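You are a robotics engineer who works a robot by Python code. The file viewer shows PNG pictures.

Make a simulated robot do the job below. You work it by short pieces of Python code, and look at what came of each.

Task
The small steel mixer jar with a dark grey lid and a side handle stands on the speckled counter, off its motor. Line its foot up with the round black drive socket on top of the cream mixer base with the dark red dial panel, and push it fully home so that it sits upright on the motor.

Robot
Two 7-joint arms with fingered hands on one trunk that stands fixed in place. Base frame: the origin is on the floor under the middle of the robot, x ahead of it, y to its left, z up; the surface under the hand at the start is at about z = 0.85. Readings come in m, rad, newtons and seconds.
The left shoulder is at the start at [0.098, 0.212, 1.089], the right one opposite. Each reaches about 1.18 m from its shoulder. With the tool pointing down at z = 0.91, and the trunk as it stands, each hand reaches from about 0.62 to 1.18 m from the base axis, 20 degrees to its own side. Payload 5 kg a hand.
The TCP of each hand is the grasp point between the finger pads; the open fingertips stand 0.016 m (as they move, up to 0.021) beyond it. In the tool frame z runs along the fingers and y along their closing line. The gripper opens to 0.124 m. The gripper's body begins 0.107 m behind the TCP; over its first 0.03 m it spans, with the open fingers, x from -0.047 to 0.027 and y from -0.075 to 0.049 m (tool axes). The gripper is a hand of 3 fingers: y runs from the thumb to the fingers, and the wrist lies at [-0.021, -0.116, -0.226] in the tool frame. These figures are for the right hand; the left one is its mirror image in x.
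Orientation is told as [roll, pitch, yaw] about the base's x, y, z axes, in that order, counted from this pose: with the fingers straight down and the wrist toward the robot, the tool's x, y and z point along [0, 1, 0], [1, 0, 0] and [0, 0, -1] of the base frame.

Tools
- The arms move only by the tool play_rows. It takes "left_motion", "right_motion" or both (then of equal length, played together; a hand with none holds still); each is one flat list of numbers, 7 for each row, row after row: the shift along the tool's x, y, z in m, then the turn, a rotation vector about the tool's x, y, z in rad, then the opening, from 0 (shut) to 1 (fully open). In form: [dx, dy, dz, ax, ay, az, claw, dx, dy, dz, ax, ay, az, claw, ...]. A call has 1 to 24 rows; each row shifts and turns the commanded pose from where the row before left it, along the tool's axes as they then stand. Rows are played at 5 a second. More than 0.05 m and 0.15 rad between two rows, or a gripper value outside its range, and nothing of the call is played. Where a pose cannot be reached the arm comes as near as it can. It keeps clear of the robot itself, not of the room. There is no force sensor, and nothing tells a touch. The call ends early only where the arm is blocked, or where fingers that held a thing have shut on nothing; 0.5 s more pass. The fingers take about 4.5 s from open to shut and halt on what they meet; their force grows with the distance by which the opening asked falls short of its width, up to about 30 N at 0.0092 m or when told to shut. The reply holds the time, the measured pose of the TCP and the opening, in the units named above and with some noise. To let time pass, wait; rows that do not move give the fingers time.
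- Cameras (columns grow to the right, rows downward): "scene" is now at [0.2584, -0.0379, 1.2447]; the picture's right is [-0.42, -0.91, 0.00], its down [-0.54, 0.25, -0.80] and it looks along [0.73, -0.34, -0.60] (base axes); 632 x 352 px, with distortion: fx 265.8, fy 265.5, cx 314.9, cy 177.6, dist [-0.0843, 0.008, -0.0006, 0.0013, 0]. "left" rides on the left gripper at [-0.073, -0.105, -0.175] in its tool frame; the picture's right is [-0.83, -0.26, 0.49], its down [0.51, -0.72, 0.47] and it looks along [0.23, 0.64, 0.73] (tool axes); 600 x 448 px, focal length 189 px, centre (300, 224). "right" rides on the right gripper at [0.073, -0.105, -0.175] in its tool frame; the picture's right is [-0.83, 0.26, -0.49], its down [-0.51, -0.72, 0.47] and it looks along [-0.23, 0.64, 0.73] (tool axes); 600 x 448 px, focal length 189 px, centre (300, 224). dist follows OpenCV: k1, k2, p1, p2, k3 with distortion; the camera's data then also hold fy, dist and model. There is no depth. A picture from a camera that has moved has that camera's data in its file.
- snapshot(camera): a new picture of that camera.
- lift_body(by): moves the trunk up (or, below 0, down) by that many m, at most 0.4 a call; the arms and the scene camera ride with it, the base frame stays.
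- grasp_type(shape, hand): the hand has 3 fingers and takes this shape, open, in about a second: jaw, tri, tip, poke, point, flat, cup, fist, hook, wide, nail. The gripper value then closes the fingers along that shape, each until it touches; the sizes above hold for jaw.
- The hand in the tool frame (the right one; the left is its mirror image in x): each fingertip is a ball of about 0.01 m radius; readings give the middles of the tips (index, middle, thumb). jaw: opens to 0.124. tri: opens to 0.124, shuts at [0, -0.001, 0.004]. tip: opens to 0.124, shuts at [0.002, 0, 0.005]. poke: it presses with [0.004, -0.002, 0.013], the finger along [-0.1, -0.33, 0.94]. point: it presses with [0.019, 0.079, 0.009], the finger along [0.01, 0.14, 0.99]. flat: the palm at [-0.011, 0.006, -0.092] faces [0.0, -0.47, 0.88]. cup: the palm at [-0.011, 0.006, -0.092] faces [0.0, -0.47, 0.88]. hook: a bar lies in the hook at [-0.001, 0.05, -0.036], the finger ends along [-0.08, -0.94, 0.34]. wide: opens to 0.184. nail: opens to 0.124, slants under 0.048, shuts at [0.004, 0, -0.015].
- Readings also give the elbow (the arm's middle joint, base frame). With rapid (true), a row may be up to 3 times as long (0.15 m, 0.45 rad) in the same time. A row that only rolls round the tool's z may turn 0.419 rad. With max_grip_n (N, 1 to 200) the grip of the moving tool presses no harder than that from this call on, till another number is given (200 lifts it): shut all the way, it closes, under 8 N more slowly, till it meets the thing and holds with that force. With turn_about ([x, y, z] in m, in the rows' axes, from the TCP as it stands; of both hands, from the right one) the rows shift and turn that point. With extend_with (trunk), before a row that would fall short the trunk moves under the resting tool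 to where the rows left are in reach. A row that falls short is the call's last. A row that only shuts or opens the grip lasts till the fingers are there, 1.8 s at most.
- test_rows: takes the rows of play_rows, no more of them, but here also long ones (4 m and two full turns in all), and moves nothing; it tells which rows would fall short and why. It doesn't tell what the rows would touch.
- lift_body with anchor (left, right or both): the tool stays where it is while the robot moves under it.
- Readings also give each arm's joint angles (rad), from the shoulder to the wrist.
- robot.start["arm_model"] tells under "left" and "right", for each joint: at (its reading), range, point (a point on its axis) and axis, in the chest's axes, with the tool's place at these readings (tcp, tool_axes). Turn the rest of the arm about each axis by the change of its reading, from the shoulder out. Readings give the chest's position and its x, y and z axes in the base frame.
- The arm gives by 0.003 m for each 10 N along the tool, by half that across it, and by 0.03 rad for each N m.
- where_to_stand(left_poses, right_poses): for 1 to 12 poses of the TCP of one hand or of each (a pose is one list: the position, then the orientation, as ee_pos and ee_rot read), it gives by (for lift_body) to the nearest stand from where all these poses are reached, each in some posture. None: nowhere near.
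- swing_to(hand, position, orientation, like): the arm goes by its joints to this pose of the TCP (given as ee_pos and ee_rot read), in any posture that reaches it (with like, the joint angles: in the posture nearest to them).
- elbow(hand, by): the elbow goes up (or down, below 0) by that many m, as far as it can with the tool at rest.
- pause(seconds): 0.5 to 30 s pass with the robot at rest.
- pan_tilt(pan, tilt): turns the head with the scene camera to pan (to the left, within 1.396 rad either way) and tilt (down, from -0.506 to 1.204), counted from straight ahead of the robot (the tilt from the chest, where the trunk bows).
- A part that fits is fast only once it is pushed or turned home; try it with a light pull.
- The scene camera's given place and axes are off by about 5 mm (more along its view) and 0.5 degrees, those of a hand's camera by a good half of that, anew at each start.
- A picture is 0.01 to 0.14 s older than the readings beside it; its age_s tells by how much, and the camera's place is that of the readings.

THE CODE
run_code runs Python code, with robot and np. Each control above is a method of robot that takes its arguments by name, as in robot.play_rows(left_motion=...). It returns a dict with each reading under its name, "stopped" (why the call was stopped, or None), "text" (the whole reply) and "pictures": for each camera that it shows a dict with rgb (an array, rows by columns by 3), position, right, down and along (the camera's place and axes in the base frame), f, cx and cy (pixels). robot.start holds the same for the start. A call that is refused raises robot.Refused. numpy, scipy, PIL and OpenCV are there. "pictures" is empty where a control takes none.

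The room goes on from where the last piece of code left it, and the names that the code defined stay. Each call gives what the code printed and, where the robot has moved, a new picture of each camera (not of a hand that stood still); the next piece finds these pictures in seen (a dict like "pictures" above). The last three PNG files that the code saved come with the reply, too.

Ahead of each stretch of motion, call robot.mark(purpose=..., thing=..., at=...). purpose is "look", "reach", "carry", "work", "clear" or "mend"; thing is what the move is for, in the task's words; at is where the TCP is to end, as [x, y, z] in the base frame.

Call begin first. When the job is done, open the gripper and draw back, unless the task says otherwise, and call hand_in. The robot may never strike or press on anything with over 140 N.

Request:
begin()

```text
The code runs in /workdir/runs/start0.
time_s: 0.0
left_ee_pos: [0.8257, -0.0538, 1.3006]
left_ee_rot: [0.002, 0.0, 0.0]
left_finger_gap: 0.1235
left_shape: jaw
left_fingertips: [[-0.0088, 0.0706, 0.0043], [0.0161, 0.0711, 0.0045], [-0.0003, -0.0719, 0.0022]]
left_joint angles: [2.395, 0.11, -0.798, 1.244, 0.846, -2.011, 0.784]
left_elbow: [0.5615, 0.2377, 1.2083]
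right_ee_pos: [0.4938, -0.5158, 1.2395]
right_ee_rot: [0.0, -0.001, -0.002]
right_finger_gap: 0.1237
right_shape: jaw
right_fingertips: [[0.0092, 0.0711, 0.0035], [-0.0159, 0.0727, 0.0046], [0.0006, -0.0716, 0.0024]]
right_joint angles: [1.3, 2.093, -0.129, 1.969, -1.114, 1.295, -2.85]
right_elbow: [-0.0184, -0.6301, 1.294]
trunk travel left (down, up): [-0.278, 0.285]
chest position: [0.0823, -0.001, 1.1015]
chest axes: [[0.809, -0.0003, -0.5878], [0.0004, 1.0, 0.0], [0.5878, -0.0002, 0.809]]
head pan, tilt: [-0.435, 0.642]
at 0 s; pictures: scene, right, left
```

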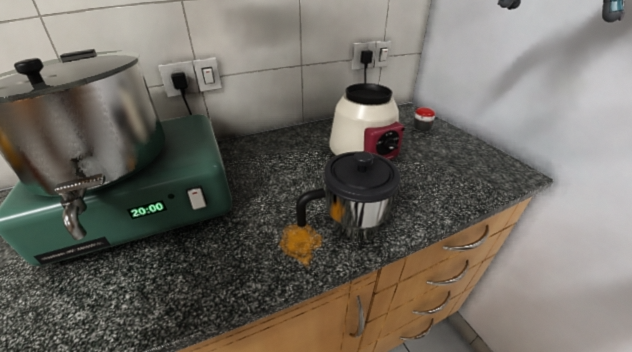

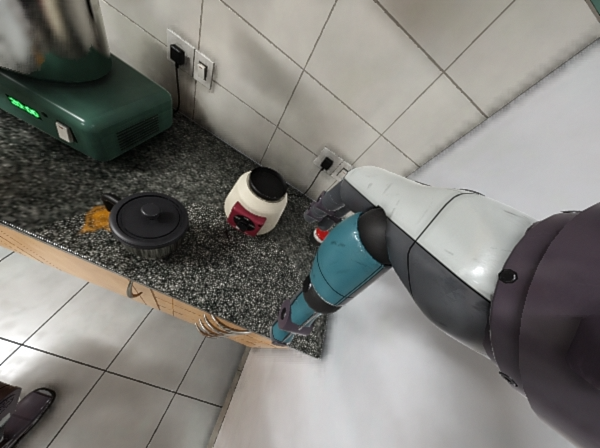

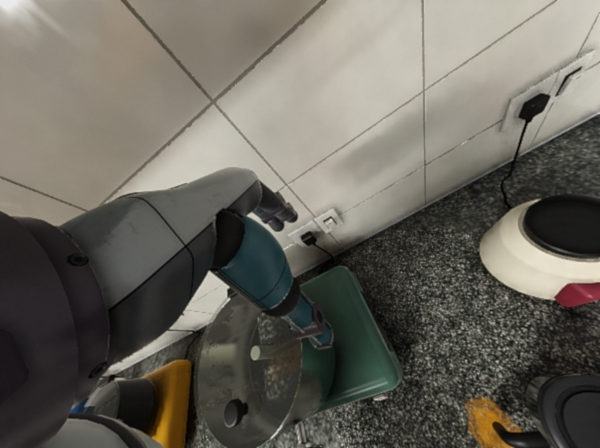

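```python
import cv2, pickle
from PIL import Image
print(robot.start.keys())
P=robot.start['pictures']
for k,v in P.items():
    print(k,{a:(b if a!='rgb' else b.shape) for a,b in v.items()})
print(robot.start['arm_model'])
def crop(p,box,s,name):
    im=Image.fromarray(np.array(p['rgb'],dtype=np.uint8)).crop(box)
    im=im.resize((im.width*s,im.height*s),Image.BICUBIC); im.save(name)
crop(P['scene'],(270,70,450,270),5,'a.png')
crop(P['right'],(80,140,330,280),5,'b.png')
crop(P['left'],(440,170,600,448),4,'c.png')
```

```text
dict_keys(['stopped', 'text', 'time_s', 'left_ee_pos', 'left_ee_rot', 'left_finger_gap', 'left_shape', 'left_fingertips', 'left_joint angles', 'left_elbow', 'right_ee_pos', 'right_ee_rot', 'right_finger_gap', 'right_shape', 'right_fingertips', 'right_joint angles', 'right_elbow', 'trunk travel left (down, up)', 'chest position', 'chest axes', 'head pan, tilt', 'pictures', 'arm_model'])
scene {'position': array([ 0.2584, -0.0379,  1.2447]), 'right': array([-0.421 , -0.9071,  0.    ]), 'down': array([-0.5438,  0.2524, -0.8004]), 'along': array([ 0.726 , -0.3369, -0.5995]), 'f': 265.8, 'cx': 314.9, 'cy': 177.6, 'fy': 265.5, 'dist': array([-0.0843,  0.008 , -0.0006,  0.0013,  0.    ]), 'model': 'radial', 'age_s': 0.049, 'rgb': (352, 632, 3)}
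right {'position': array([ 0.3906, -0.4418,  1.4142]), 'right': array([ 0.2602, -0.8316,  0.4908]), 'down': array([-0.7232, -0.5046, -0.4716]), 'along': array([ 0.6397, -0.2323, -0.7327]), 'f': 188.9, 'cx': 300.0, 'cy': 224.0, 'age_s': 0.039, 'rgb': (448, 600, 3)}
left {'position': array([ 0.7203, -0.1258,  1.4758]), 'right': array([-0.2624, -0.831 , -0.4905]), 'down': array([-0.7226,  0.5062, -0.4708]), 'along': array([ 0.6395,  0.2309, -0.7333]), 'f': 188.9, 'cx': 300.0, 'cy': 224.0, 'age_s': 0.029, 'rgb': (448, 600, 3)}
{'left': {'at': [2.39477, 0.10996, -0.79727, 1.24442, 0.84614, -2.0101, 0.7833], 'range': [[-1.15192, 2.96706], [-0.40143, 2.56563], [-2.56563, 2.56563], [0.03491, 2.51327], [-2.86234, 2.86234], [-2.00713, 2.00713], [-3.00197, 3.00197]], 'point': [[0.02, 0.1279, 0.0], [0.02, 0.2117, 0.0], [0.1169, 0.2275, 0.1047], [0.3265, 0.2387, 0.3681], [0.3239, 0.1604, 0.491], [0.2582, -0.0313, 0.7127], [0.3108, -0.0313, 0.6965]], 'axis': [[0.0, -1.0, 0.0], [-0.7338, 0.0, 0.6793], [-0.6752, -0.1098, -0.7294], [0.5771, -0.6945, -0.4297], [0.2186, 0.6383, -0.7381], [-0.2066, -0.7089, -0.6743], [-0.9561, 0.0, 0.293]], 'slides': [False, False, False, False, False, False, False], 'tcp': [0.4844, -0.0526, 0.5981], 'tool_axes': [[-0.0001, 1.0, -0.0004], [0.8094, 0.0004, 0.5873], [0.5873, -0.0003, -0.8094]]}, 'right': {'at': [1.3001, 2.09248, -0.12968, 1.96838, -1.11335, 1.29434, -2.8496], 'range': [[-1.15192, 2.96706], [-0.40143, 2.56563], [-2.56563, 2.56563], [0.03491, 2.51327], [-2.86234, 2.86234], [-2.00713, 2.00713], [-3.00197, 3.00197]], 'point': [[0.02, -0.128, 0.0], [0.02, -0.2117, 0.0], [-0.0489, -0.3362, 0.0191], [-0.1963, -0.6288, 0.097], [-0.1321, -0.6194, 0.2276], [0.027, -0.5364, 0.4683], [0.0796, -0.5365, 0.4523]], 'axis': [[0.0, -1.0, 0.0], [-0.2675, 0.0, -0.9636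], [-0.4801, -0.867, 0.1333], [-0.7938, 0.4941, 0.3545], [0.53, 0.2762, 0.8018], [-0.0831, 0.9578, -0.2751], [0.9565, -0.0008, -0.2916]], 'slides': [False, False, False, False, False, False, False], 'tcp': [0.2533, -0.5153, 0.3541], 'tool_axes': [[0.0009, 1.0, 0.0002], [0.8086, -0.0008, 0.5884], [0.5884, -0.0003, -0.8086]]}}
at 0 s; pictures: a.png, b.png, c.png
```

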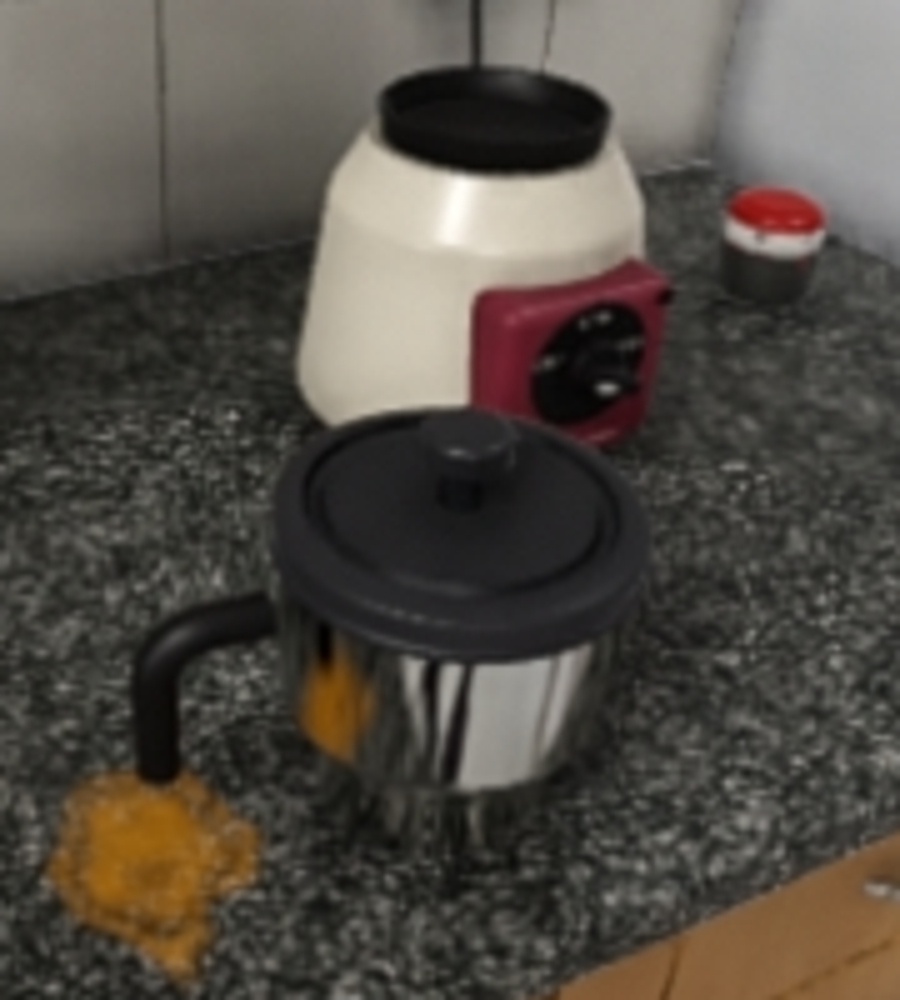

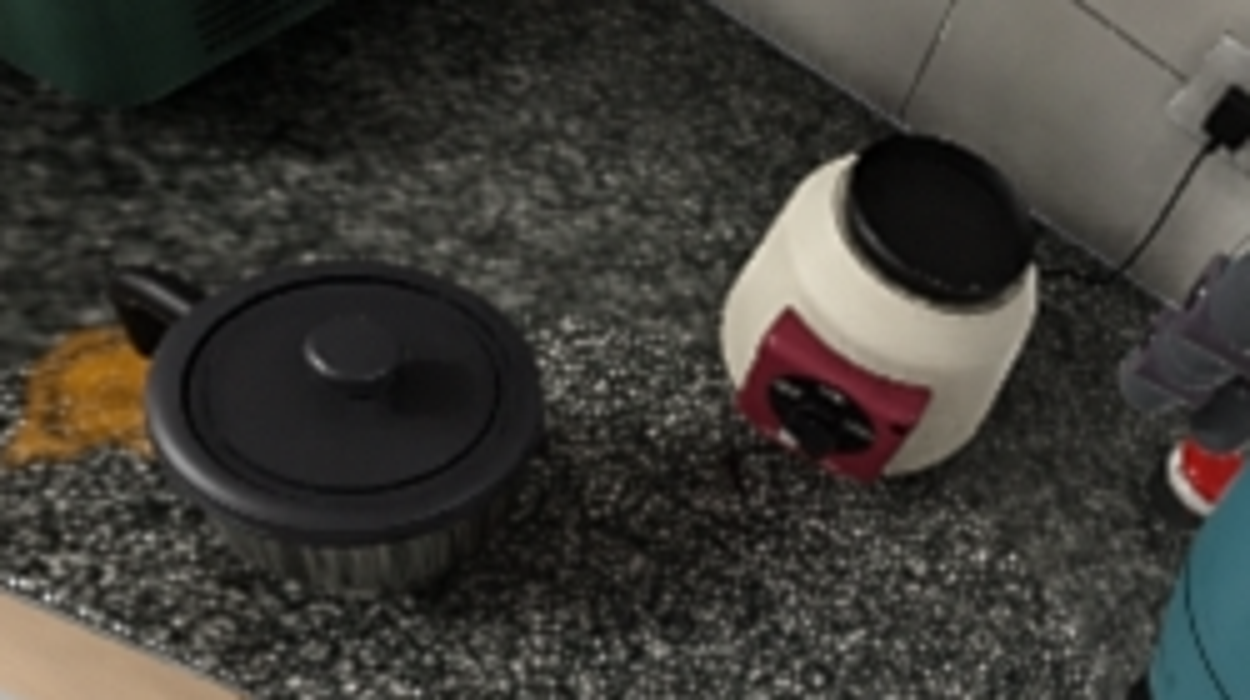

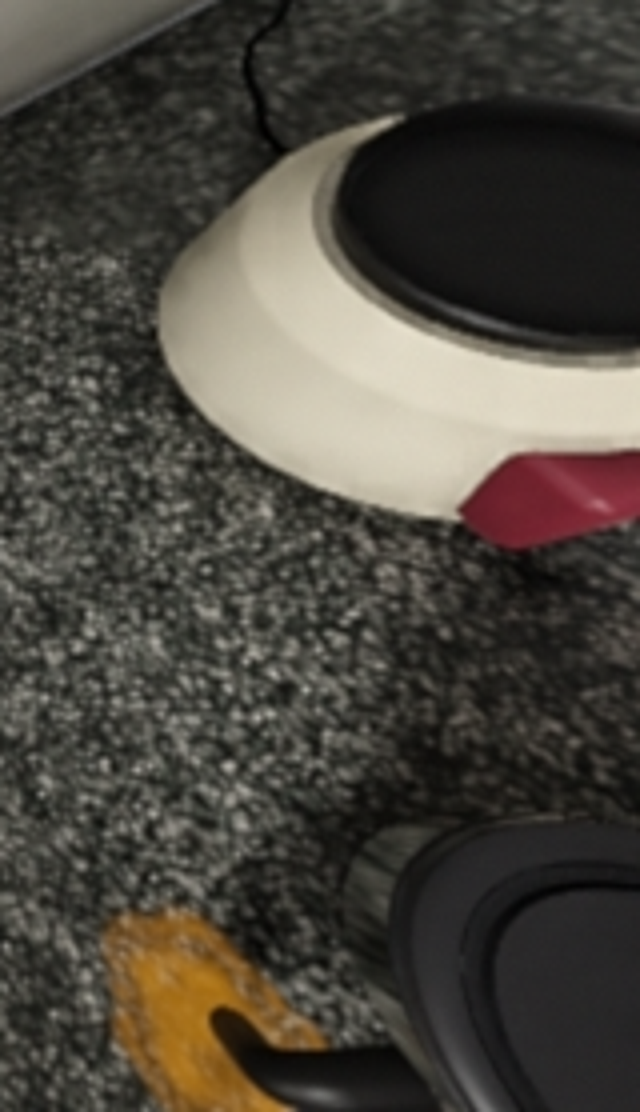

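```python
from scipy.spatial.transform import Rotation as Rot
from scipy.optimize import least_squares
def ray(p,u,v):
    if 'dist' in p:
        K=np.array([[p['f'],0,p['cx']],[0,p['fy'],p['cy']],[0,0,1.]])
        x,y=cv2.undistortPoints(np.array([[[u,v]]],float),K,np.array(p['dist']))[0,0]
    else:
        x=(u-p['cx'])/p['f'];y=(v-p['cy'])/p['f']
    d=x*np.array(p['right'])+y*np.array(p['down'])+np.array(p['along'])
    return np.array(p['position']),d/np.linalg.norm(d)
def proj(p,X):
    X=np.atleast_2d(X)-np.array(p['position'])
    z=X@np.array(p['along']);x=X@np.array(p['right'])/z;y=X@np.array(p['down'])/z
    if 'dist' in p:
        k1,k2,p1,p2,k3=p['dist'];r2=x*x+y*y
        s=1+k1*r2+k2*r2**2+k3*r2**3
        x,y=x*s+2*p1*x*y+p2*(r2+2*x*x),y*s+p1*(r2+2*y*y)+2*p2*x*y
    return np.stack([p['cx']+p['f']*x,p['cy']+p.get('fy',p['f'])*y],1)
def tri(*obs):
    A=np.zeros((3,3));b=np.zeros(3);rs=[]
    for p,u,v in obs:
        o,d=ray(p,u,v);M=np.eye(3)-np.outer(d,d);A+=M;b+=M@o;rs.append((o,M))
    X=np.linalg.solve(A,b)
    return X,[round(float(np.linalg.norm(M@(X-o))),4) for o,M in rs]
def onz(p,u,v,z):
    o,d=ray(p,u,v);return o+d*(z-o[2])/d[2]
S,Rr,L=P['scene'],P['right'],P['left']
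def cc(box,s,u,v): return box[0]+(u+.5)/s-.5,box[1]+(v+.5)/s-.5
A=lambda u,v:(S,*cc((270,70),5,u,v))
B=lambda u,v:(Rr,*cc((80,140),5,u,v))
C=lambda u,v:(L,*cc((440,170),4,u,v))
print('knob',tri(A(468,433),B(352,345)))
print('lid',tri(A(460,512),B(343,383)))
print('socket',tri(A(495,105),B(945,215)))
print('handle end',tri(A(157,775),C(228,1022)))
print('spill',tri(A(150,850),B(90,395),C(195,1010)))
print('redcap',tri(A(775,207),B(1215,470)))
def avg(cam,n=6):
    ps=[robot.snapshot(camera=cam)['pictures'][cam] for i in range(n)]
    p=dict(ps[-1]);p['rgb']=np.mean([np.array(q['rgb'],float) for q in ps],0)
    for k in ['position','right','down','along']: p[k]=np.mean([q[k] for q in ps],0)
    return p
S0=avg('scene');R0=avg('right');L0=avg('left')
def crop(p,box,s,name,g=1.0,pts=None,curves=None):
    a=255*(np.clip(np.array(p['rgb'],float),0,255)/255)**g
    im=Image.fromarray(a.astype(np.uint8)).crop(box)
    im=np.array(im.resize((im.width*s,im.height*s),Image.BICUBIC))
    cols=[(255,0,0),(0,255,0),(0,255,255),(255,255,0),(255,0,255),(80,80,255)]
    for i,c in enumerate(curves or []):
        for u,v in proj(p,c):
            cv2.circle(im,(int(round((u-box[0]+.5)*s-.5)),int(round((v-box[1]+.5)*s-.5))),1,cols[i%6],-1)
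    Image.fromarray(im).save(name)
crop(S0,(280,135,420,265),8,'a.png',.6)
crop(R0,(90,175,210,275),9,'b.png',.6)
crop(S0,(320,70,420,170),10,'c.png',.6)
```

```text
knob (array([ 0.57063051, -0.26901734,  1.00846418]), [0.0043, 0.0043])
lid (array([ 0.56631235, -0.26588494,  0.9800319 ]), [0.005, 0.005])
socket (array([ 0.79808826, -0.43406898,  1.02721415]), [0.0027, 0.0027])
handle end (array([ 0.58182442, -0.15883641,  0.87658735]), [0.0004, 0.0004])
spill (array([ 0.57142705, -0.1462561 ,  0.85034633]), [0.0045, 0.0121, 0.0109])
redcap (array([ 0.8439533 , -0.6999651 ,  0.91122223]), [0.003, 0.003])
at 0 s; pictures: a.png, b.png, c.png
```

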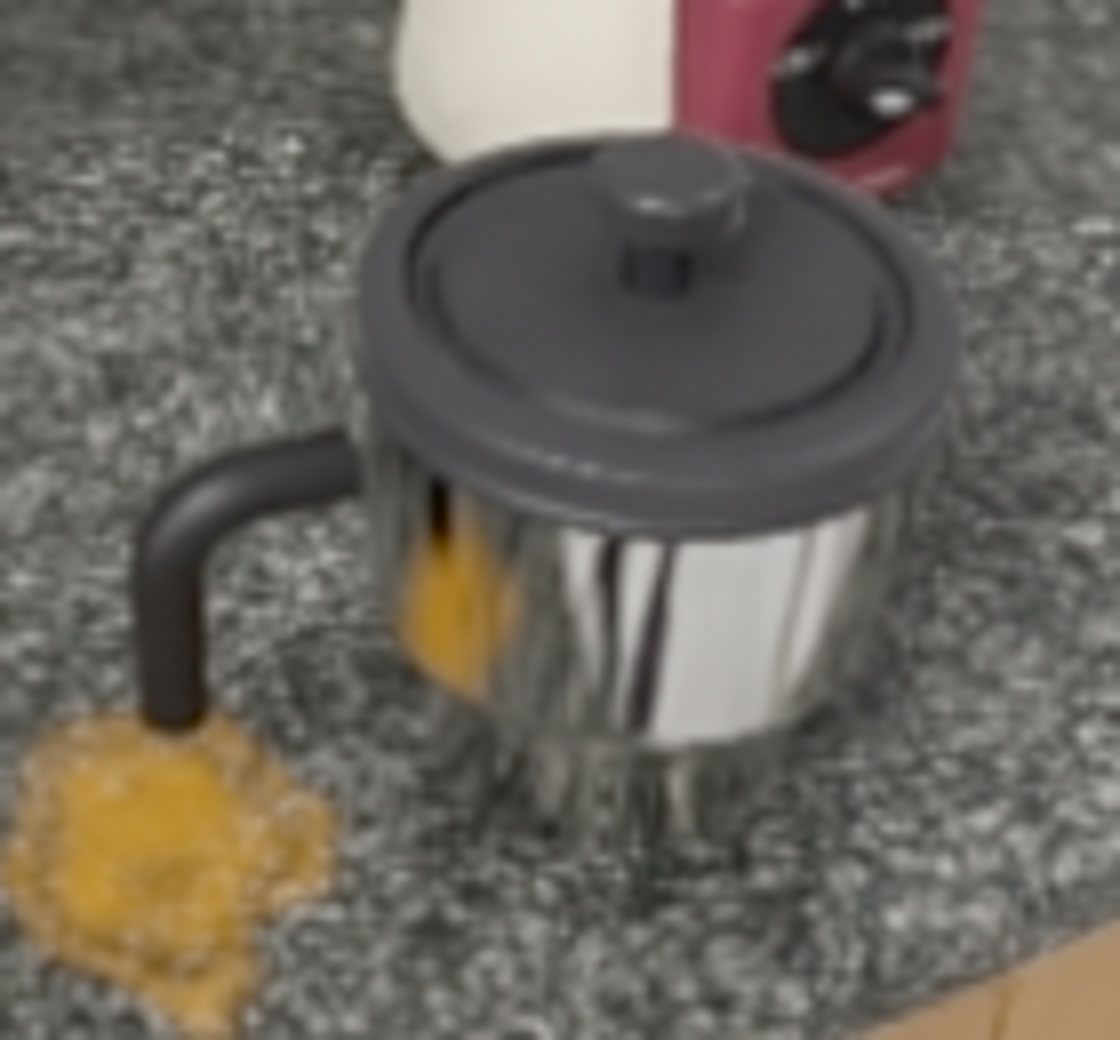

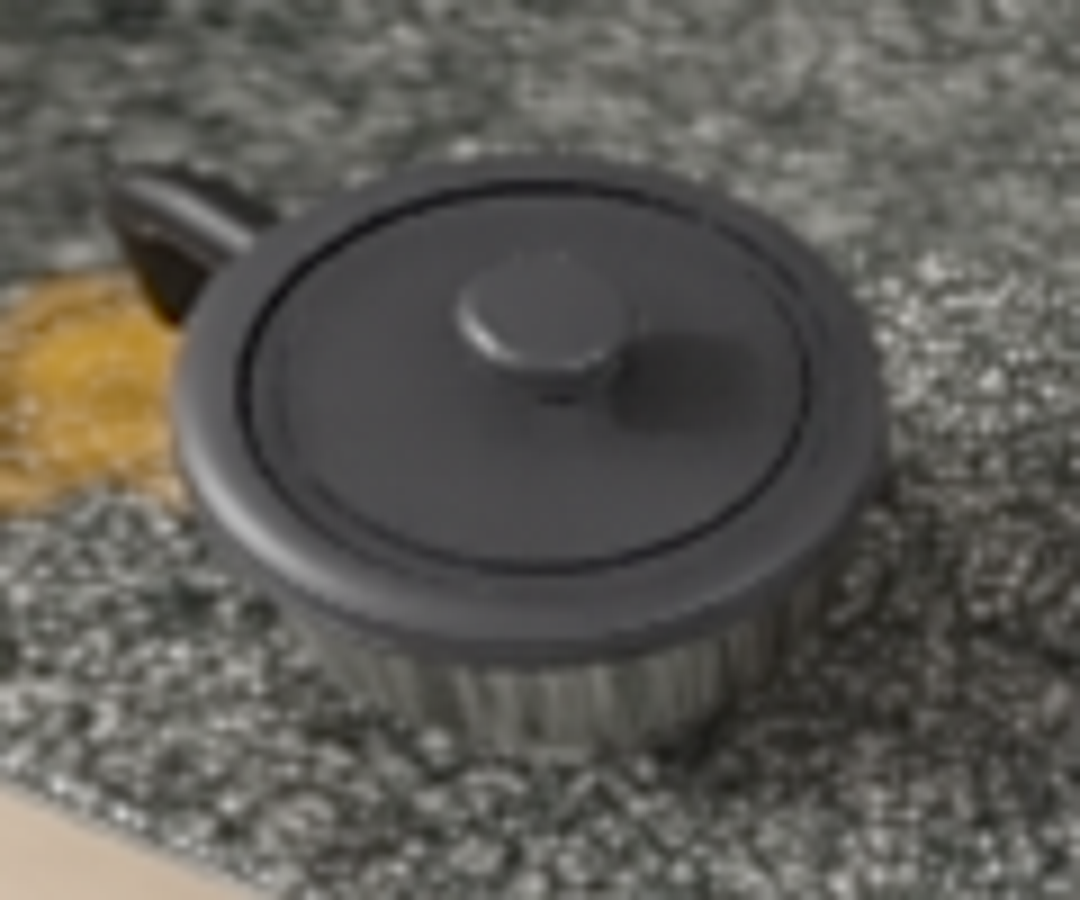

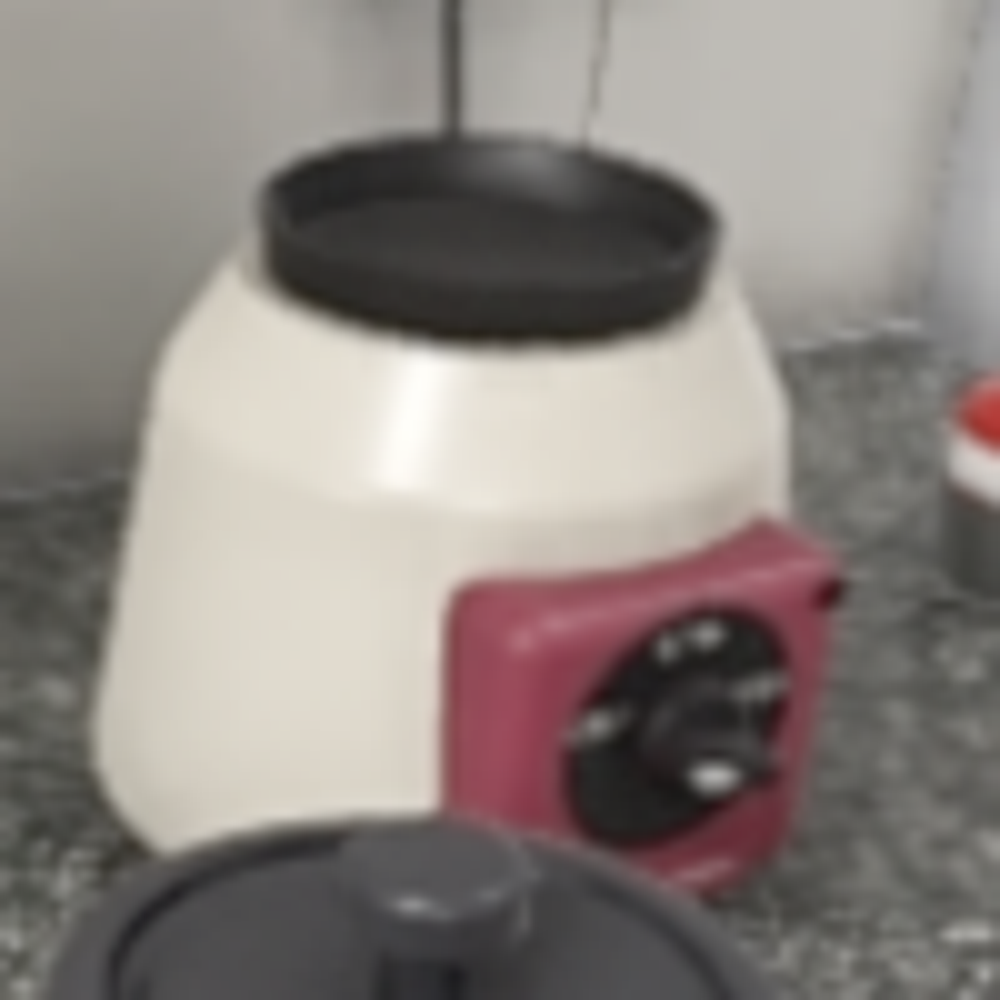

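```python
crop(R0,(215,155,305,245),11,'a.png',.5)
crop(L0,(470,180,600,320),8,'b.png',.5)
crop(L0,(460,360,600,448),8,'c.png',.55)
```

```text
at 0 s; pictures: a.png, b.png, c.png
```

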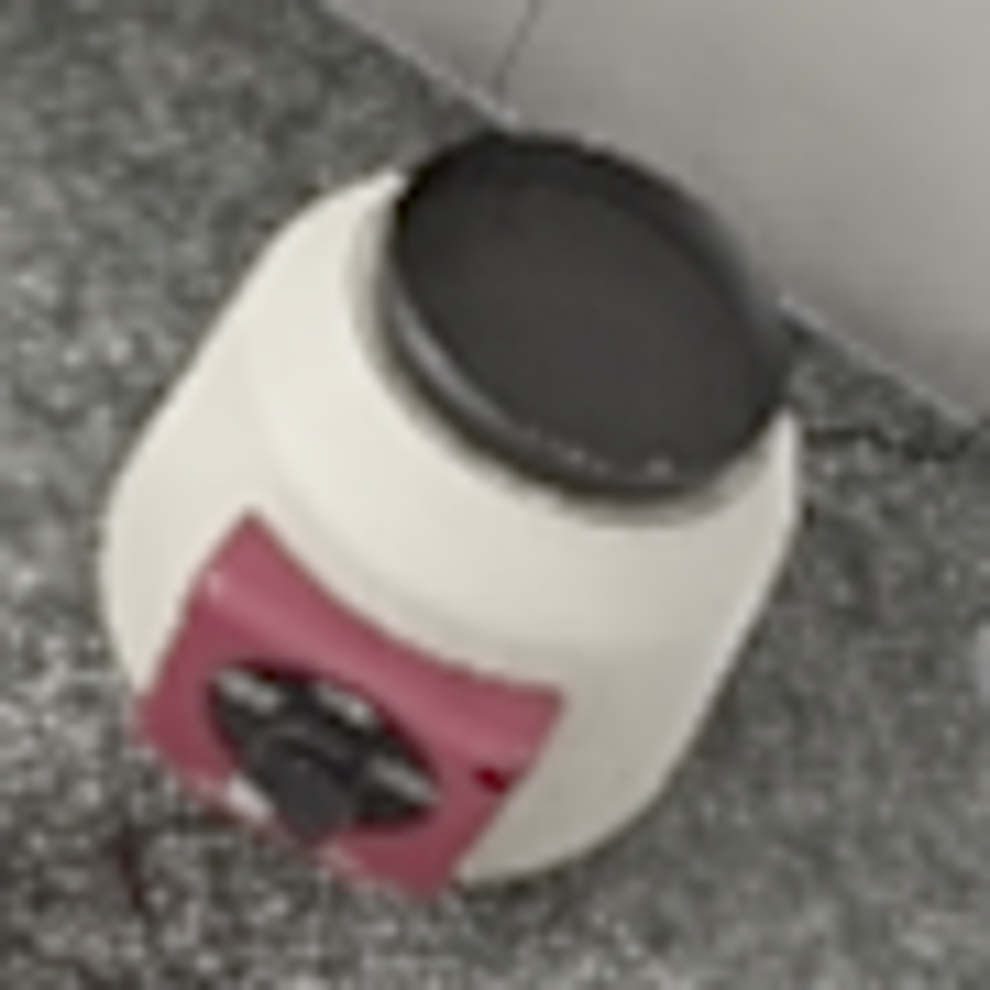

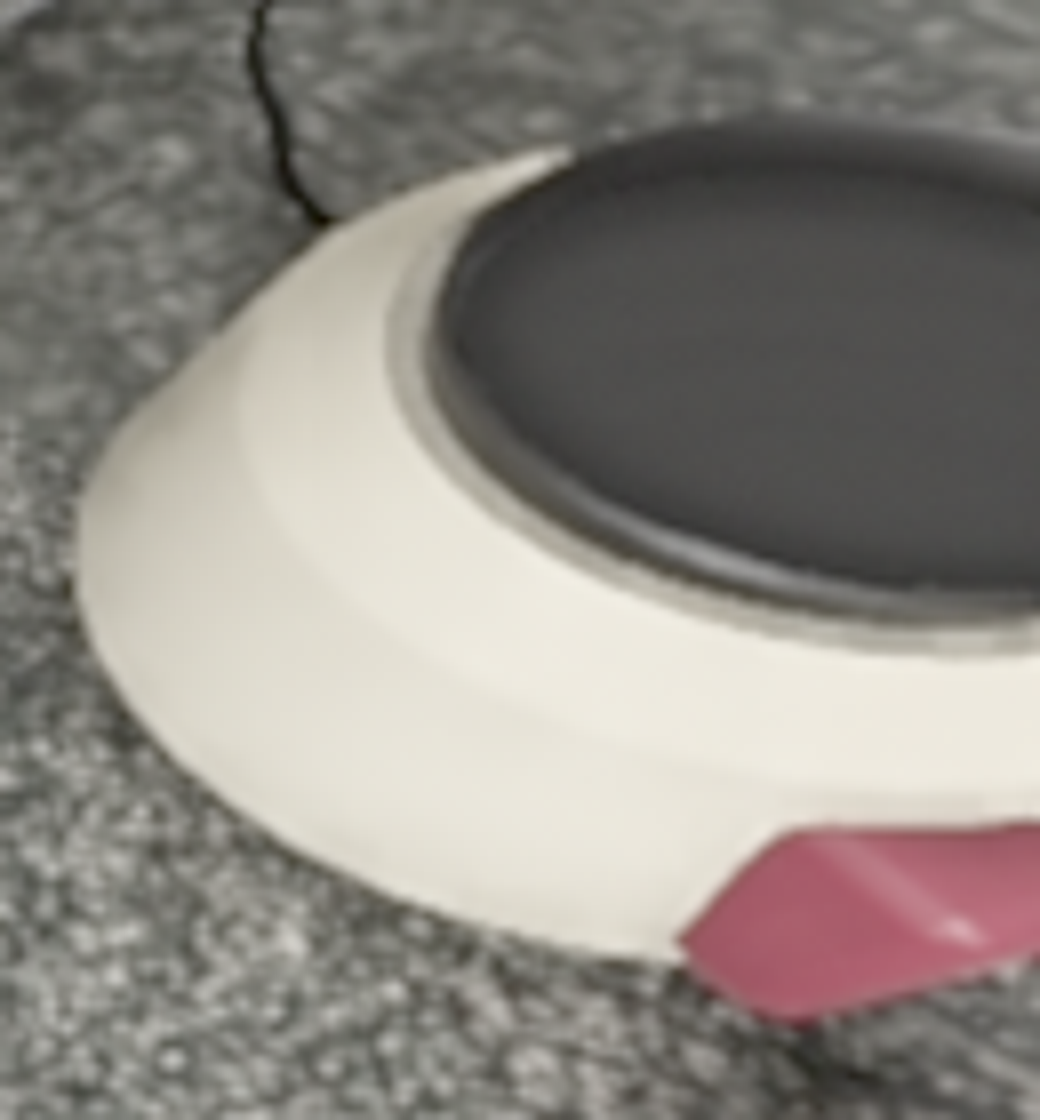

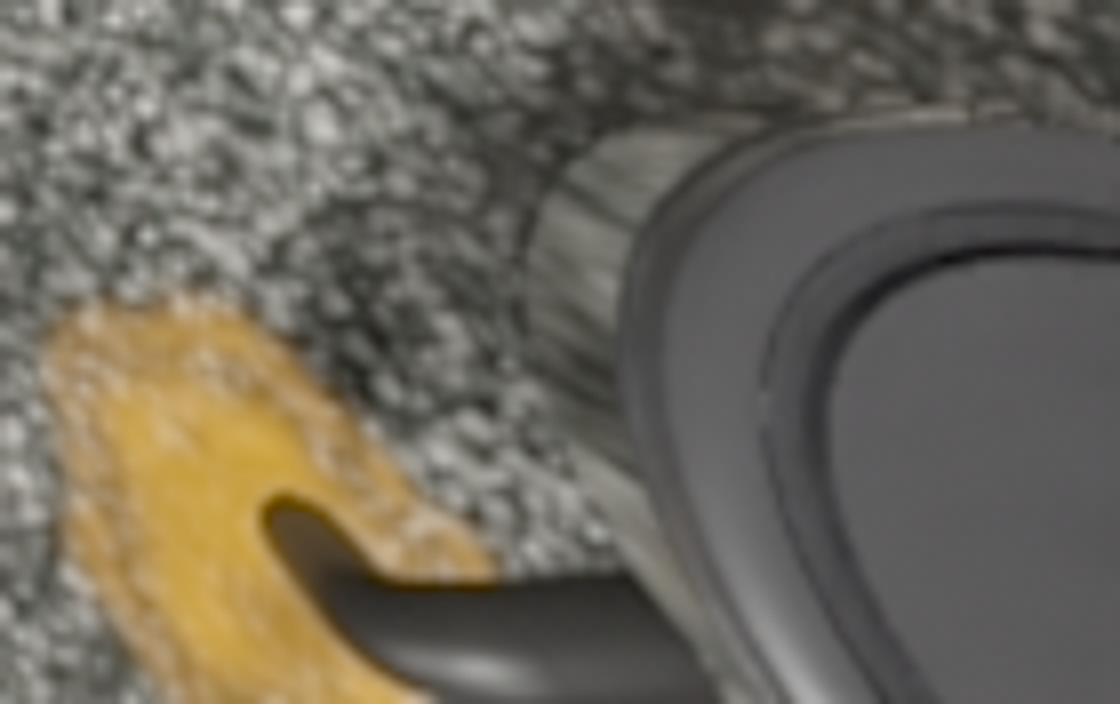

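```python
np.set_printoptions(precision=4,suppress=True)
def pts(p,box,s,l): return [(p,*cc(box,s,u,v)) for u,v in l]
def circ(x,y,z,r,n=90):
    t=np.linspace(0,2*np.pi,n,endpoint=False);return np.stack([x+r*np.cos(t),y+r*np.sin(t),z+0*t],1)
def cres(q,obs):
    out=[];cache={}
    for p,u,v in obs:
        if id(p) not in cache: cache[id(p)]=proj(p,circ(*q,n=360)).astype(np.float32)
        out.append(cv2.pointPolygonTest(cache[id(p)],(float(u),float(v)),True))
    return np.array(out)
def fitc(obs,q0,z=None):
    if z is None:
        r=least_squares(cres,q0,args=(obs,),diff_step=1e-3);return r.x,np.sqrt(np.mean(r.fun**2))
    r=least_squares(lambda q:cres([q[0],q[1],z,q[2]],obs),[q0[0],q0[1],q0[3]],diff_step=1e-3);return r.x,np.sqrt(np.mean(r.fun**2))
sS=pts(S0,(320,70),10,[(255,210),(290,168),(350,143),(420,133),(520,135),(620,155),(690,190),(722,235),(670,275),(560,290),(430,282),(320,255)])
sR=pts(R0,(215,155),11,[(392,230),(420,168),(480,130),(560,135),(650,172),(720,230),(775,310),(785,380),(740,445),(660,468),(570,458),(490,412),(420,330)])
sL=pts(L0,(470,180),8,[(440,310),(480,215),(580,153),(680,122),(800,113),(920,122),(1030,147),(480,410),(570,485),(680,545),(800,585),(930,603),(1030,600)])
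print('sock all',fitc(sS+sR+sL,[.8,-.43,1.03,.055]))
print('RL',fitc(sR+sL,[.8,-.43,1.03,.055]),'SL',fitc(sS+sL,[.8,-.43,1.03,.055]),'SR',fitc(sS+sR,[.8,-.43,1.03,.055]))
for o in (sS,sR,sL): print(fitc(o,[.8,-.43,1.03,.055],1.03))
gS=pts(S0,(280,135),8,[(410,275),(445,205),(520,163),(580,148),(790,175),(870,230),(912,305),(880,385),(790,432),(660,445),(520,405),(440,345)])
gR=pts(R0,(90,175),9,[(240,385),(275,290),(370,215),(530,182),(680,215),(775,290),(810,380),(770,480),(670,550),(530,575),(380,545),(280,470)])
gL=pts(L0,(460,360),8,[(762,400),(790,295),(870,230),(1000,203),(1110,210),(785,540),(830,630),(880,700)])
print('groove',fitc(gS+gR+gL,[.57,-.27,.98,.055]))
print('RL',fitc(gR+gL,[.57,-.27,.98,.055]),'SL',fitc(gS+gL,[.57,-.27,.98,.055]),'SR',fitc(gS+gR,[.57,-.27,.98,.055]))
for o in (gS,gR,gL): print(fitc(o,[.57,-.27,.98,.055],.98))
```

```text
sock all (array([ 0.8023, -0.433 ,  1.0265,  0.0563]), np.float64(0.9380616169043664))
RL (array([ 0.8018, -0.4304,  1.0302,  0.0556]), np.float64(0.49999597376560334)) SL (array([ 0.8017, -0.4354,  1.0244,  0.0573]), np.float64(0.5923092316192262)) SR (array([ 0.8038, -0.4336,  1.0258,  0.0566]), np.float64(1.100347985271493))
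(array([ 0.7876, -0.4278,  0.0571]), np.float64(0.3025447222297148))
(array([ 0.803 , -0.4314,  0.0547]), np.float64(0.263644883035588))
(array([ 0.8014, -0.4306,  0.0559]), np.float64(0.43522532149680915))
groove (array([ 0.5701, -0.2683,  0.9799,  0.0531]), np.float64(1.8064479086167162))
RL (array([ 0.5727, -0.2664,  0.9842,  0.0515]), np.float64(0.5874889653270255)) SL (array([ 0.5675, -0.2706,  0.9784,  0.0556]), np.float64(0.56694564846119)) SR (array([ 0.5698, -0.2683,  0.9801,  0.0529]), np.float64(2.0547688464723635))
(array([ 0.5652, -0.2704,  0.0546]), np.float64(0.3600109809661191))
(array([ 0.5745, -0.2648,  0.0517]), np.float64(0.34250842626292793))
(array([ 0.5674, -0.2699,  0.0559]), np.float64(0.24973023296134922))
at 0 s; pictures: none, as the robot has not moved
```

```python
x,y=.5652,-.2704
crop(S0,(280,135,420,265),8,'a.png',.6,curves=[circ(x,y,.98,.0546),circ(x,y,.966,.066),circ(x,y,.885,.063),circ(x,y,.85,.05),circ(x,y,1.006,.016)])
x,y=.7876,-.4278
crop(S0,(320,70,420,170),10,'b.png',.6,curves=[circ(x,y,1.03,.057),circ(x,y,1.011,.056),circ(x,y,1.013,.052)])
x,y=.5674,-.2699
crop(L0,(460,360,600,448),8,'c.png',.55,curves=[circ(x,y,.98,.0546),circ(x,y,.966,.066),circ(x,y,.885,.063),circ(x,y,.85,.05)])
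# handle, walls
print(tri((S0,*cc((280,135),8,205,505)),(R0,*cc((90,175),9,150,205)),(L0,*cc((460,360),8,450,640))))
for u,v in [(552,182),(415,103),(216,140),(300,300),(380,266),(180,348)]: print(u,v,onz(S0,u,v,.85))
for u,v in [(320,357),(0,222),(190,120),(300,195)]: print(u,v,onz(R0,u,v,.85))
```

```text
(array([ 0.5793, -0.1664,  0.945 ]), [0.0024, 0.0023, 0.0005])
552 182 [ 0.46   -0.8085  0.85  ]
415 103 [ 1.0252 -0.8433  0.85  ]
216 140 [ 1.0429 -0.0628  0.85  ]
300 300 [ 0.4584 -0.1051  0.85  ]
380 266 [ 0.457  -0.2542  0.85  ]
180 348 [0.4586 0.0748 0.85  ]
320 357 [ 0.4787 -0.8182  0.85  ]
0 222 [ 0.4782 -0.0324  0.85  ]
190 120 [ 1.0496 -0.0479  0.85  ]
300 195 [ 1.0321 -0.5741  0.85  ]
at 0 s; pictures: a.png, b.png, c.png
```

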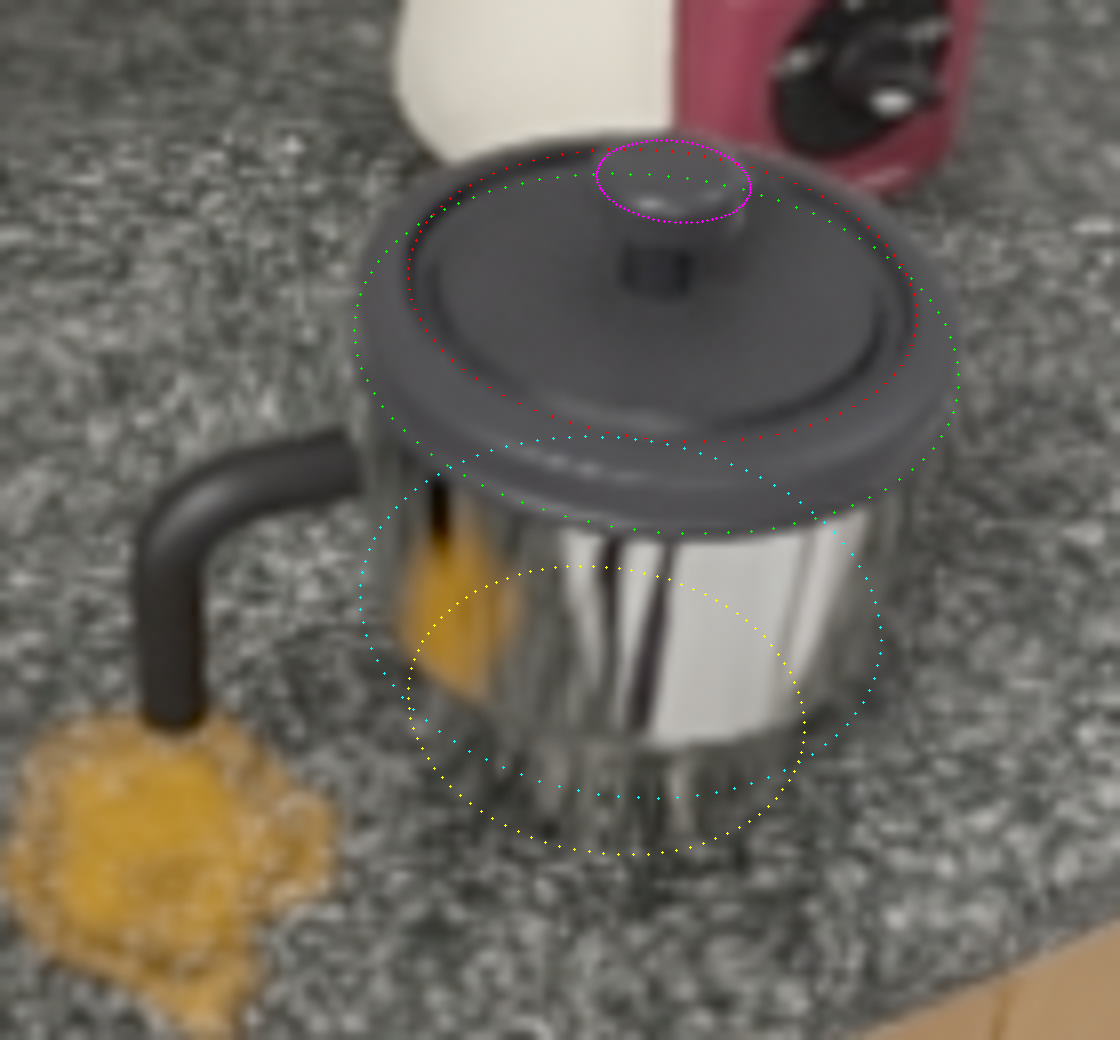

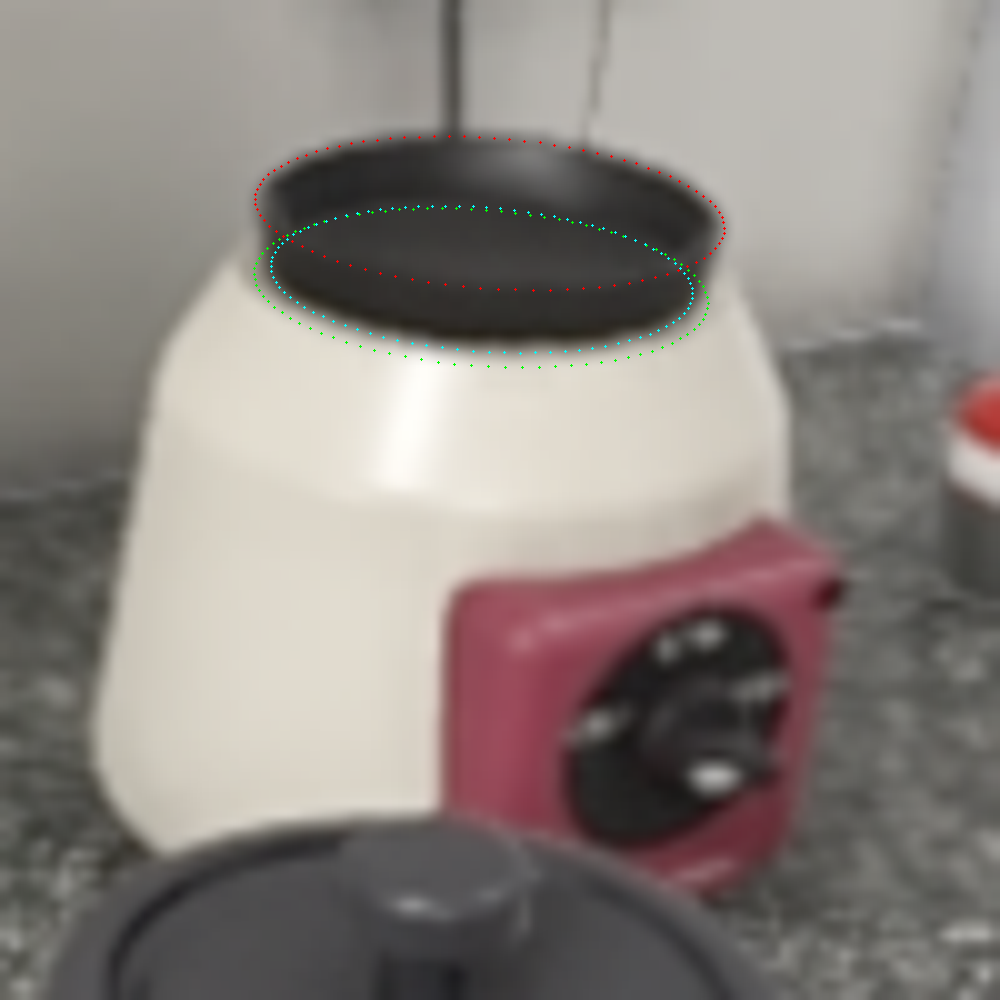

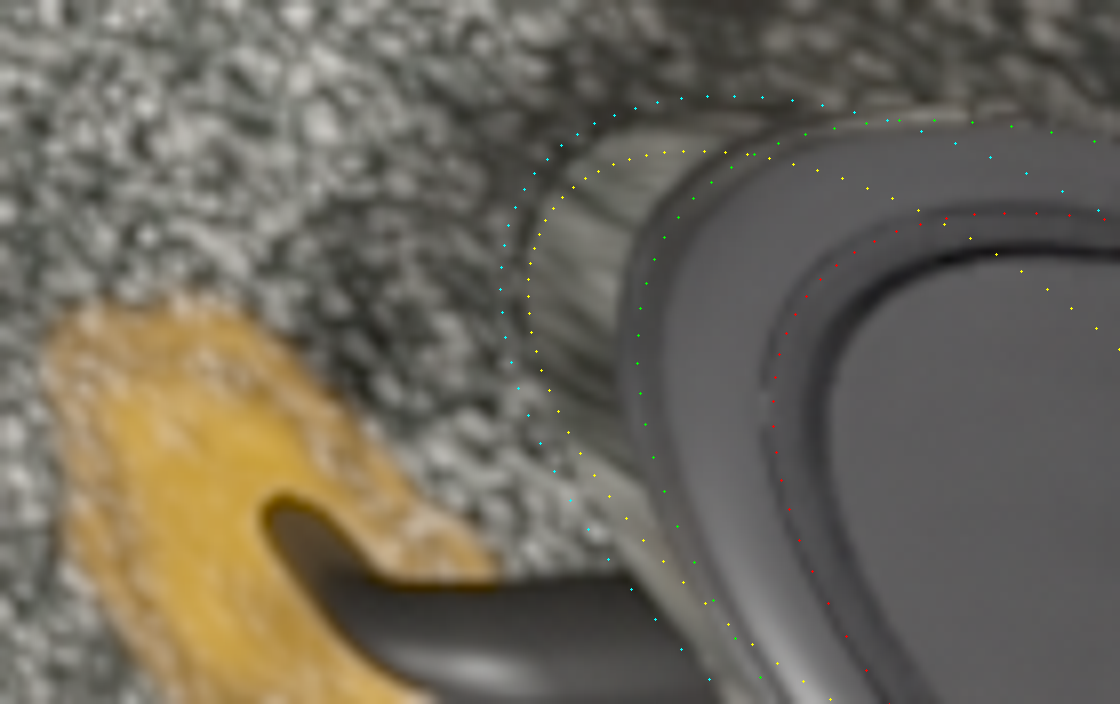

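```python
RB=np.array([[0,1,0],[1,0,0],[0,0,-1.]]).T
def toR(rpy): return Rot.from_euler('xyz',rpy).as_matrix()@RB
def toE(R): return Rot.from_matrix(R@RB.T).as_euler('xyz')
def side(yaw,pitch):
    a,b=np.radians(yaw),np.radians(pitch)
    z=np.array([np.cos(a)*np.cos(b),np.sin(a)*np.cos(b),-np.sin(b)]);y=np.array([np.sin(a),-np.cos(a),0])
    return np.stack([np.cross(y,z),y,z],1)
def rows_from(p,R,poses):
    out=[]
    for q,Q,g in poses:
        out+=list(R.T@(q-p))+list(Rot.from_matrix(R.T@Q).as_rotvec())+[g];p,R=q,Q
    return [float(v) for v in out]
def lin(p,R,q,Q,n,g,ease=False):
    w=Rot.from_matrix(R.T@Q).as_rotvec();o=[]
    for i in range(1,n+1):
        t=i/n
        if ease: t=.5*t+.5*(3*t*t-2*t**3)
        o.append((p+(q-p)*t,R@Rot.from_rotvec(w*t).as_matrix(),g))
    return o
st=robot.start
cp=np.array(st['right_ee_pos']);cR=toR(st['right_ee_rot'])
J=np.array([.571,-.268,.937]);K=np.array([.802,-.432,1.099])
for yaw,pitch in [(45,15),(60,15),(75,15),(90,15),(70,25)]:
    Q=side(yaw,pitch);z=Q[:,2]
    g=J+.012*z;pre=g-.13*z+[0,0,.01];k=K+.012*z
    ps=[(pre,Q,1),(g,Q,1),(g+[0,0,.2],Q,1),(k+[0,0,.05],Q,1),(k-[0,0,.01],Q,1)]
    r=robot.test_rows(right_motion=rows_from(cp,cR,ps));print(yaw,pitch,pre,r['text'])
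```

```text
45 15 [ 0.4904 -0.3486  0.9775] right hand would fall short: row 1, 2, 3, 4 (row 1: joint 4 at its end (1 is at the shoulder); short by 0.103 m and 0.506 rad; another posture of the arm reaches the last pose; with extend_with the robot looks for a place from which the rows are in reach)
right fingertips at the last pose, as now bent (base frame): [[0.866, -0.469, 1.093], [0.863, -0.473, 1.068], [0.762, -0.371, 1.085]]
60 15 [ 0.514  -0.3667  0.9775] right hand would fall short: row 2, 3 (row 2: joint 4 at its end (1 is at the shoulder); short by 0.088 m and 0.0 rad; another posture of the arm reaches the last pose; with extend_with the robot looks for a place from which the rows are in reach)
right fingertips at the last pose, as now bent (base frame): [[0.874, -0.451, 1.093], [0.872, -0.457, 1.068], [0.748, -0.384, 1.084]]
75 15 [ 0.5415 -0.3781  0.9775] every row is in reach
right fingertips at the last pose, as now bent (base frame): [[0.877, -0.432, 1.093], [0.876, -0.438, 1.068], [0.737, -0.4, 1.085]]
90 15 [ 0.571  -0.382   0.9775] every row is in reach
right fingertips at the last pose, as now bent (base frame): [[0.874, -0.413, 1.093], [0.875, -0.419, 1.068], [0.731, -0.418, 1.085]]
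70 25 [ 0.5344 -0.3685  0.9969] every row is in reach
right fingertips at the last pose, as now bent (base frame): [[0.876, -0.438, 1.089], [0.874, -0.448, 1.066], [0.74, -0.395, 1.082]]
at 0 s; pictures: scene
```

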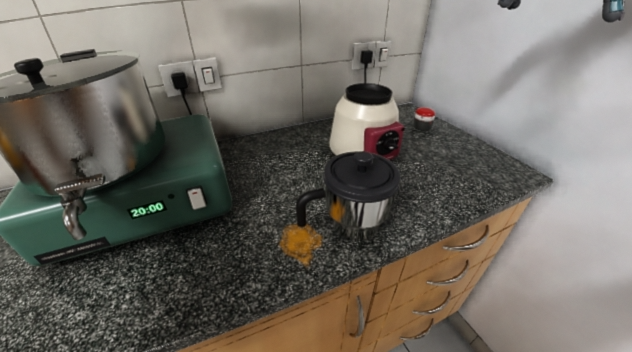

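```python
a=lambda u,v:(S0,*cc((320,70),10,u,v)); b=lambda u,v:(R0,*cc((215,155),11,u,v)); c=lambda u,v:(L0,*cc((470,180),8,u,v))
print('dial tip',tri(a(712,775),b(245,797)),'knob',tri(a(740,745),b(305,805)))
print('panel TL',tri(a(522,635),b(212,582),c(955,928)),'led',tri(a(828,592),b(490,778)))
am=st['arm_model']['right'];CP=np.array(st['chest position']);CA=np.array(st['chest axes']).T
def fk(q):
    R=np.eye(3);t=np.zeros(3);P_=[]
    for i in range(7):
        pt=np.array(am['point'][i]);P_.append(CP+CA@(R@pt+t))
        ax=np.array(am['axis'][i]);Ri=Rot.from_rotvec(ax/np.linalg.norm(ax)*(q[i]-am['at'][i])).as_matrix()
        t=t+R@(pt-Ri@pt);R=R@Ri
    return CP+CA@(R@np.array(am['tcp'])+t),CA@R@np.array(am['tool_axes']).T,np.array(P_)
rg=np.array(am['range'])
def ik(p,R,q0):
    def f(q):
        a,b,_=fk(q);return np.r_[a-p,.3*Rot.from_matrix(R.T@b).as_rotvec(),.002*(q-q0)]
    r=least_squares(f,np.clip(q0,rg[:,0]+1e-3,rg[:,1]-1e-3),bounds=(rg[:,0],rg[:,1]));return r.x,np.linalg.norm(r.fun[:6])
for yaw,pitch in [(70,20),(75,20),(80,20)]:
    Q=side(yaw,pitch);z=Q[:,2]
    g=J+.012*z;pre=g-.11*z+[0,0,.02];k=K+.012*z
    q=np.array(am['at']);p,R=cp,cR
    print(yaw,pitch,'finger outer at pre',pre+Q@[-.03,.118,-.03])
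    for w in [pre,g,g+[.02,-.02,.2],k+[0,0,.05],k]:
        for pp,RR,_ in lin(p,R,w,Q,10,1): q,e=ik(pp,RR,q)
        p,R=w,Q;print(' ',w,q.round(2),round(e,4),fk(q)[2][3],fk(q)[2][5])
```

```text
dial tip (array([ 0.6742, -0.4235,  0.9334]), [0.0039, 0.0039]) knob (array([ 0.6805, -0.4369,  0.9347]), [0.0034, 0.0034])
panel TL (array([ 0.7088, -0.3895,  0.9603]), [0.0038, 0.0033, 0.0006]) led (array([ 0.6992, -0.4733,  0.9592]), [0.0036, 0.0036])
70 20 finger outer at pre [ 0.6372 -0.431   0.9726]
  [ 0.5395 -0.3545  0.9905] [ 1.96  1.98 -1.51  2.4  -0.73  0.15 -2.71] 0.0 [-0.0548 -0.6656  1.1299] [ 0.3558 -0.5209  1.0477]
  [ 0.5749 -0.2574  0.9329] [ 1.27  1.77 -1.03  2.47 -0.52 -0.24 -2.96] 0.0 [ 0.0746 -0.6877  1.1525] [ 0.3911 -0.4238  0.99  ]
  [ 0.5949 -0.2774  1.1329] [ 1.1   2.08 -0.45  2.4  -0.14 -0.   -2.85] 0.0 [ 0.0285 -0.6386  1.2992] [ 0.4111 -0.4438  1.19  ]
  [ 0.8059 -0.4214  1.1449] [ 0.32  1.94  0.24  1.72 -0.12  0.34 -2.97] 0.0 [ 0.1871 -0.6558  1.251 ] [ 0.6221 -0.5878  1.202 ]
  [ 0.8059 -0.4214  1.0949] [ 0.21  1.87  0.31  1.74 -0.17  0.3  -3.  ] 0.0 [ 0.1907 -0.6667  1.2145] [ 0.6221 -0.5878  1.152 ]
75 20 finger outer at pre [ 0.6512 -0.4246  0.9726]
  [ 0.5472 -0.357   0.9905] [ 2.    1.94 -1.53  2.33 -0.54  0.26 -2.92] 0.0 [-0.0378 -0.6718  1.1194] [ 0.3786 -0.5387  1.0477]
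  [ 0.5739 -0.2571  0.9329] [ 1.49  1.74 -1.21  2.42 -0.56 -0.09 -2.96] 0.0 [ 0.0689 -0.6897  1.1319] [ 0.4054 -0.4389  0.99  ]
  [ 0.5939 -0.2771  1.1329] [ 1.13  2.02 -0.46  2.35 -0.25  0.11 -2.79] 0.0 [ 0.0352 -0.6515  1.2732] [ 0.4254 -0.4588  1.19  ]
  [ 0.8049 -0.4211  1.1449] [ 0.21  1.91  0.37  1.66 -0.14  0.46 -3.  ] 0.0 [ 0.1981 -0.6594  1.2334] [ 0.6364 -0.6028  1.202 ]
  [ 0.8049 -0.4211  1.0949] [ 0.07  1.84  0.49  1.68 -0.22  0.43 -3.  ] 0.0 [ 0.2004 -0.67    1.193 ] [ 0.6364 -0.6028  1.152 ]
80 20 finger outer at pre [ 0.6645 -0.417   0.9726]
  [ 0.555  -0.3587  0.9905] [ 2.05  1.89 -1.56  2.26 -0.48  0.37 -3.  ] 0.0 [-0.0183 -0.6777  1.1075] [ 0.4029 -0.5544  1.0477]
  [ 0.573  -0.2569  0.9329] [ 1.78  1.72 -1.47  2.37 -0.64  0.05 -2.91] 0.0 [ 0.0666 -0.6911  1.1078] [ 0.4209 -0.4526  0.99  ]
  [ 0.593  -0.2769  1.1329] [ 1.33  1.85 -0.57  2.3  -0.74  0.29 -2.38] 0.0 [ 0.0483 -0.6778  1.1963] [ 0.4409 -0.4726  1.19  ]
  [ 0.804  -0.4209  1.1449] [ 1.54  1.23 -0.46  1.6  -1.13  0.91 -2.39] 0.0 [ 0.2561 -0.6583  1.0074] [ 0.6519 -0.6166  1.202 ]
  [ 0.804  -0.4209  1.0949] [ 1.42  1.25 -0.44  1.62 -1.08  0.84 -2.47] 0.0 [ 0.2398 -0.6614  0.9956] [ 0.6519 -0.6166  1.152 ]
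at 0 s; pictures: none, as the robot has not moved
```

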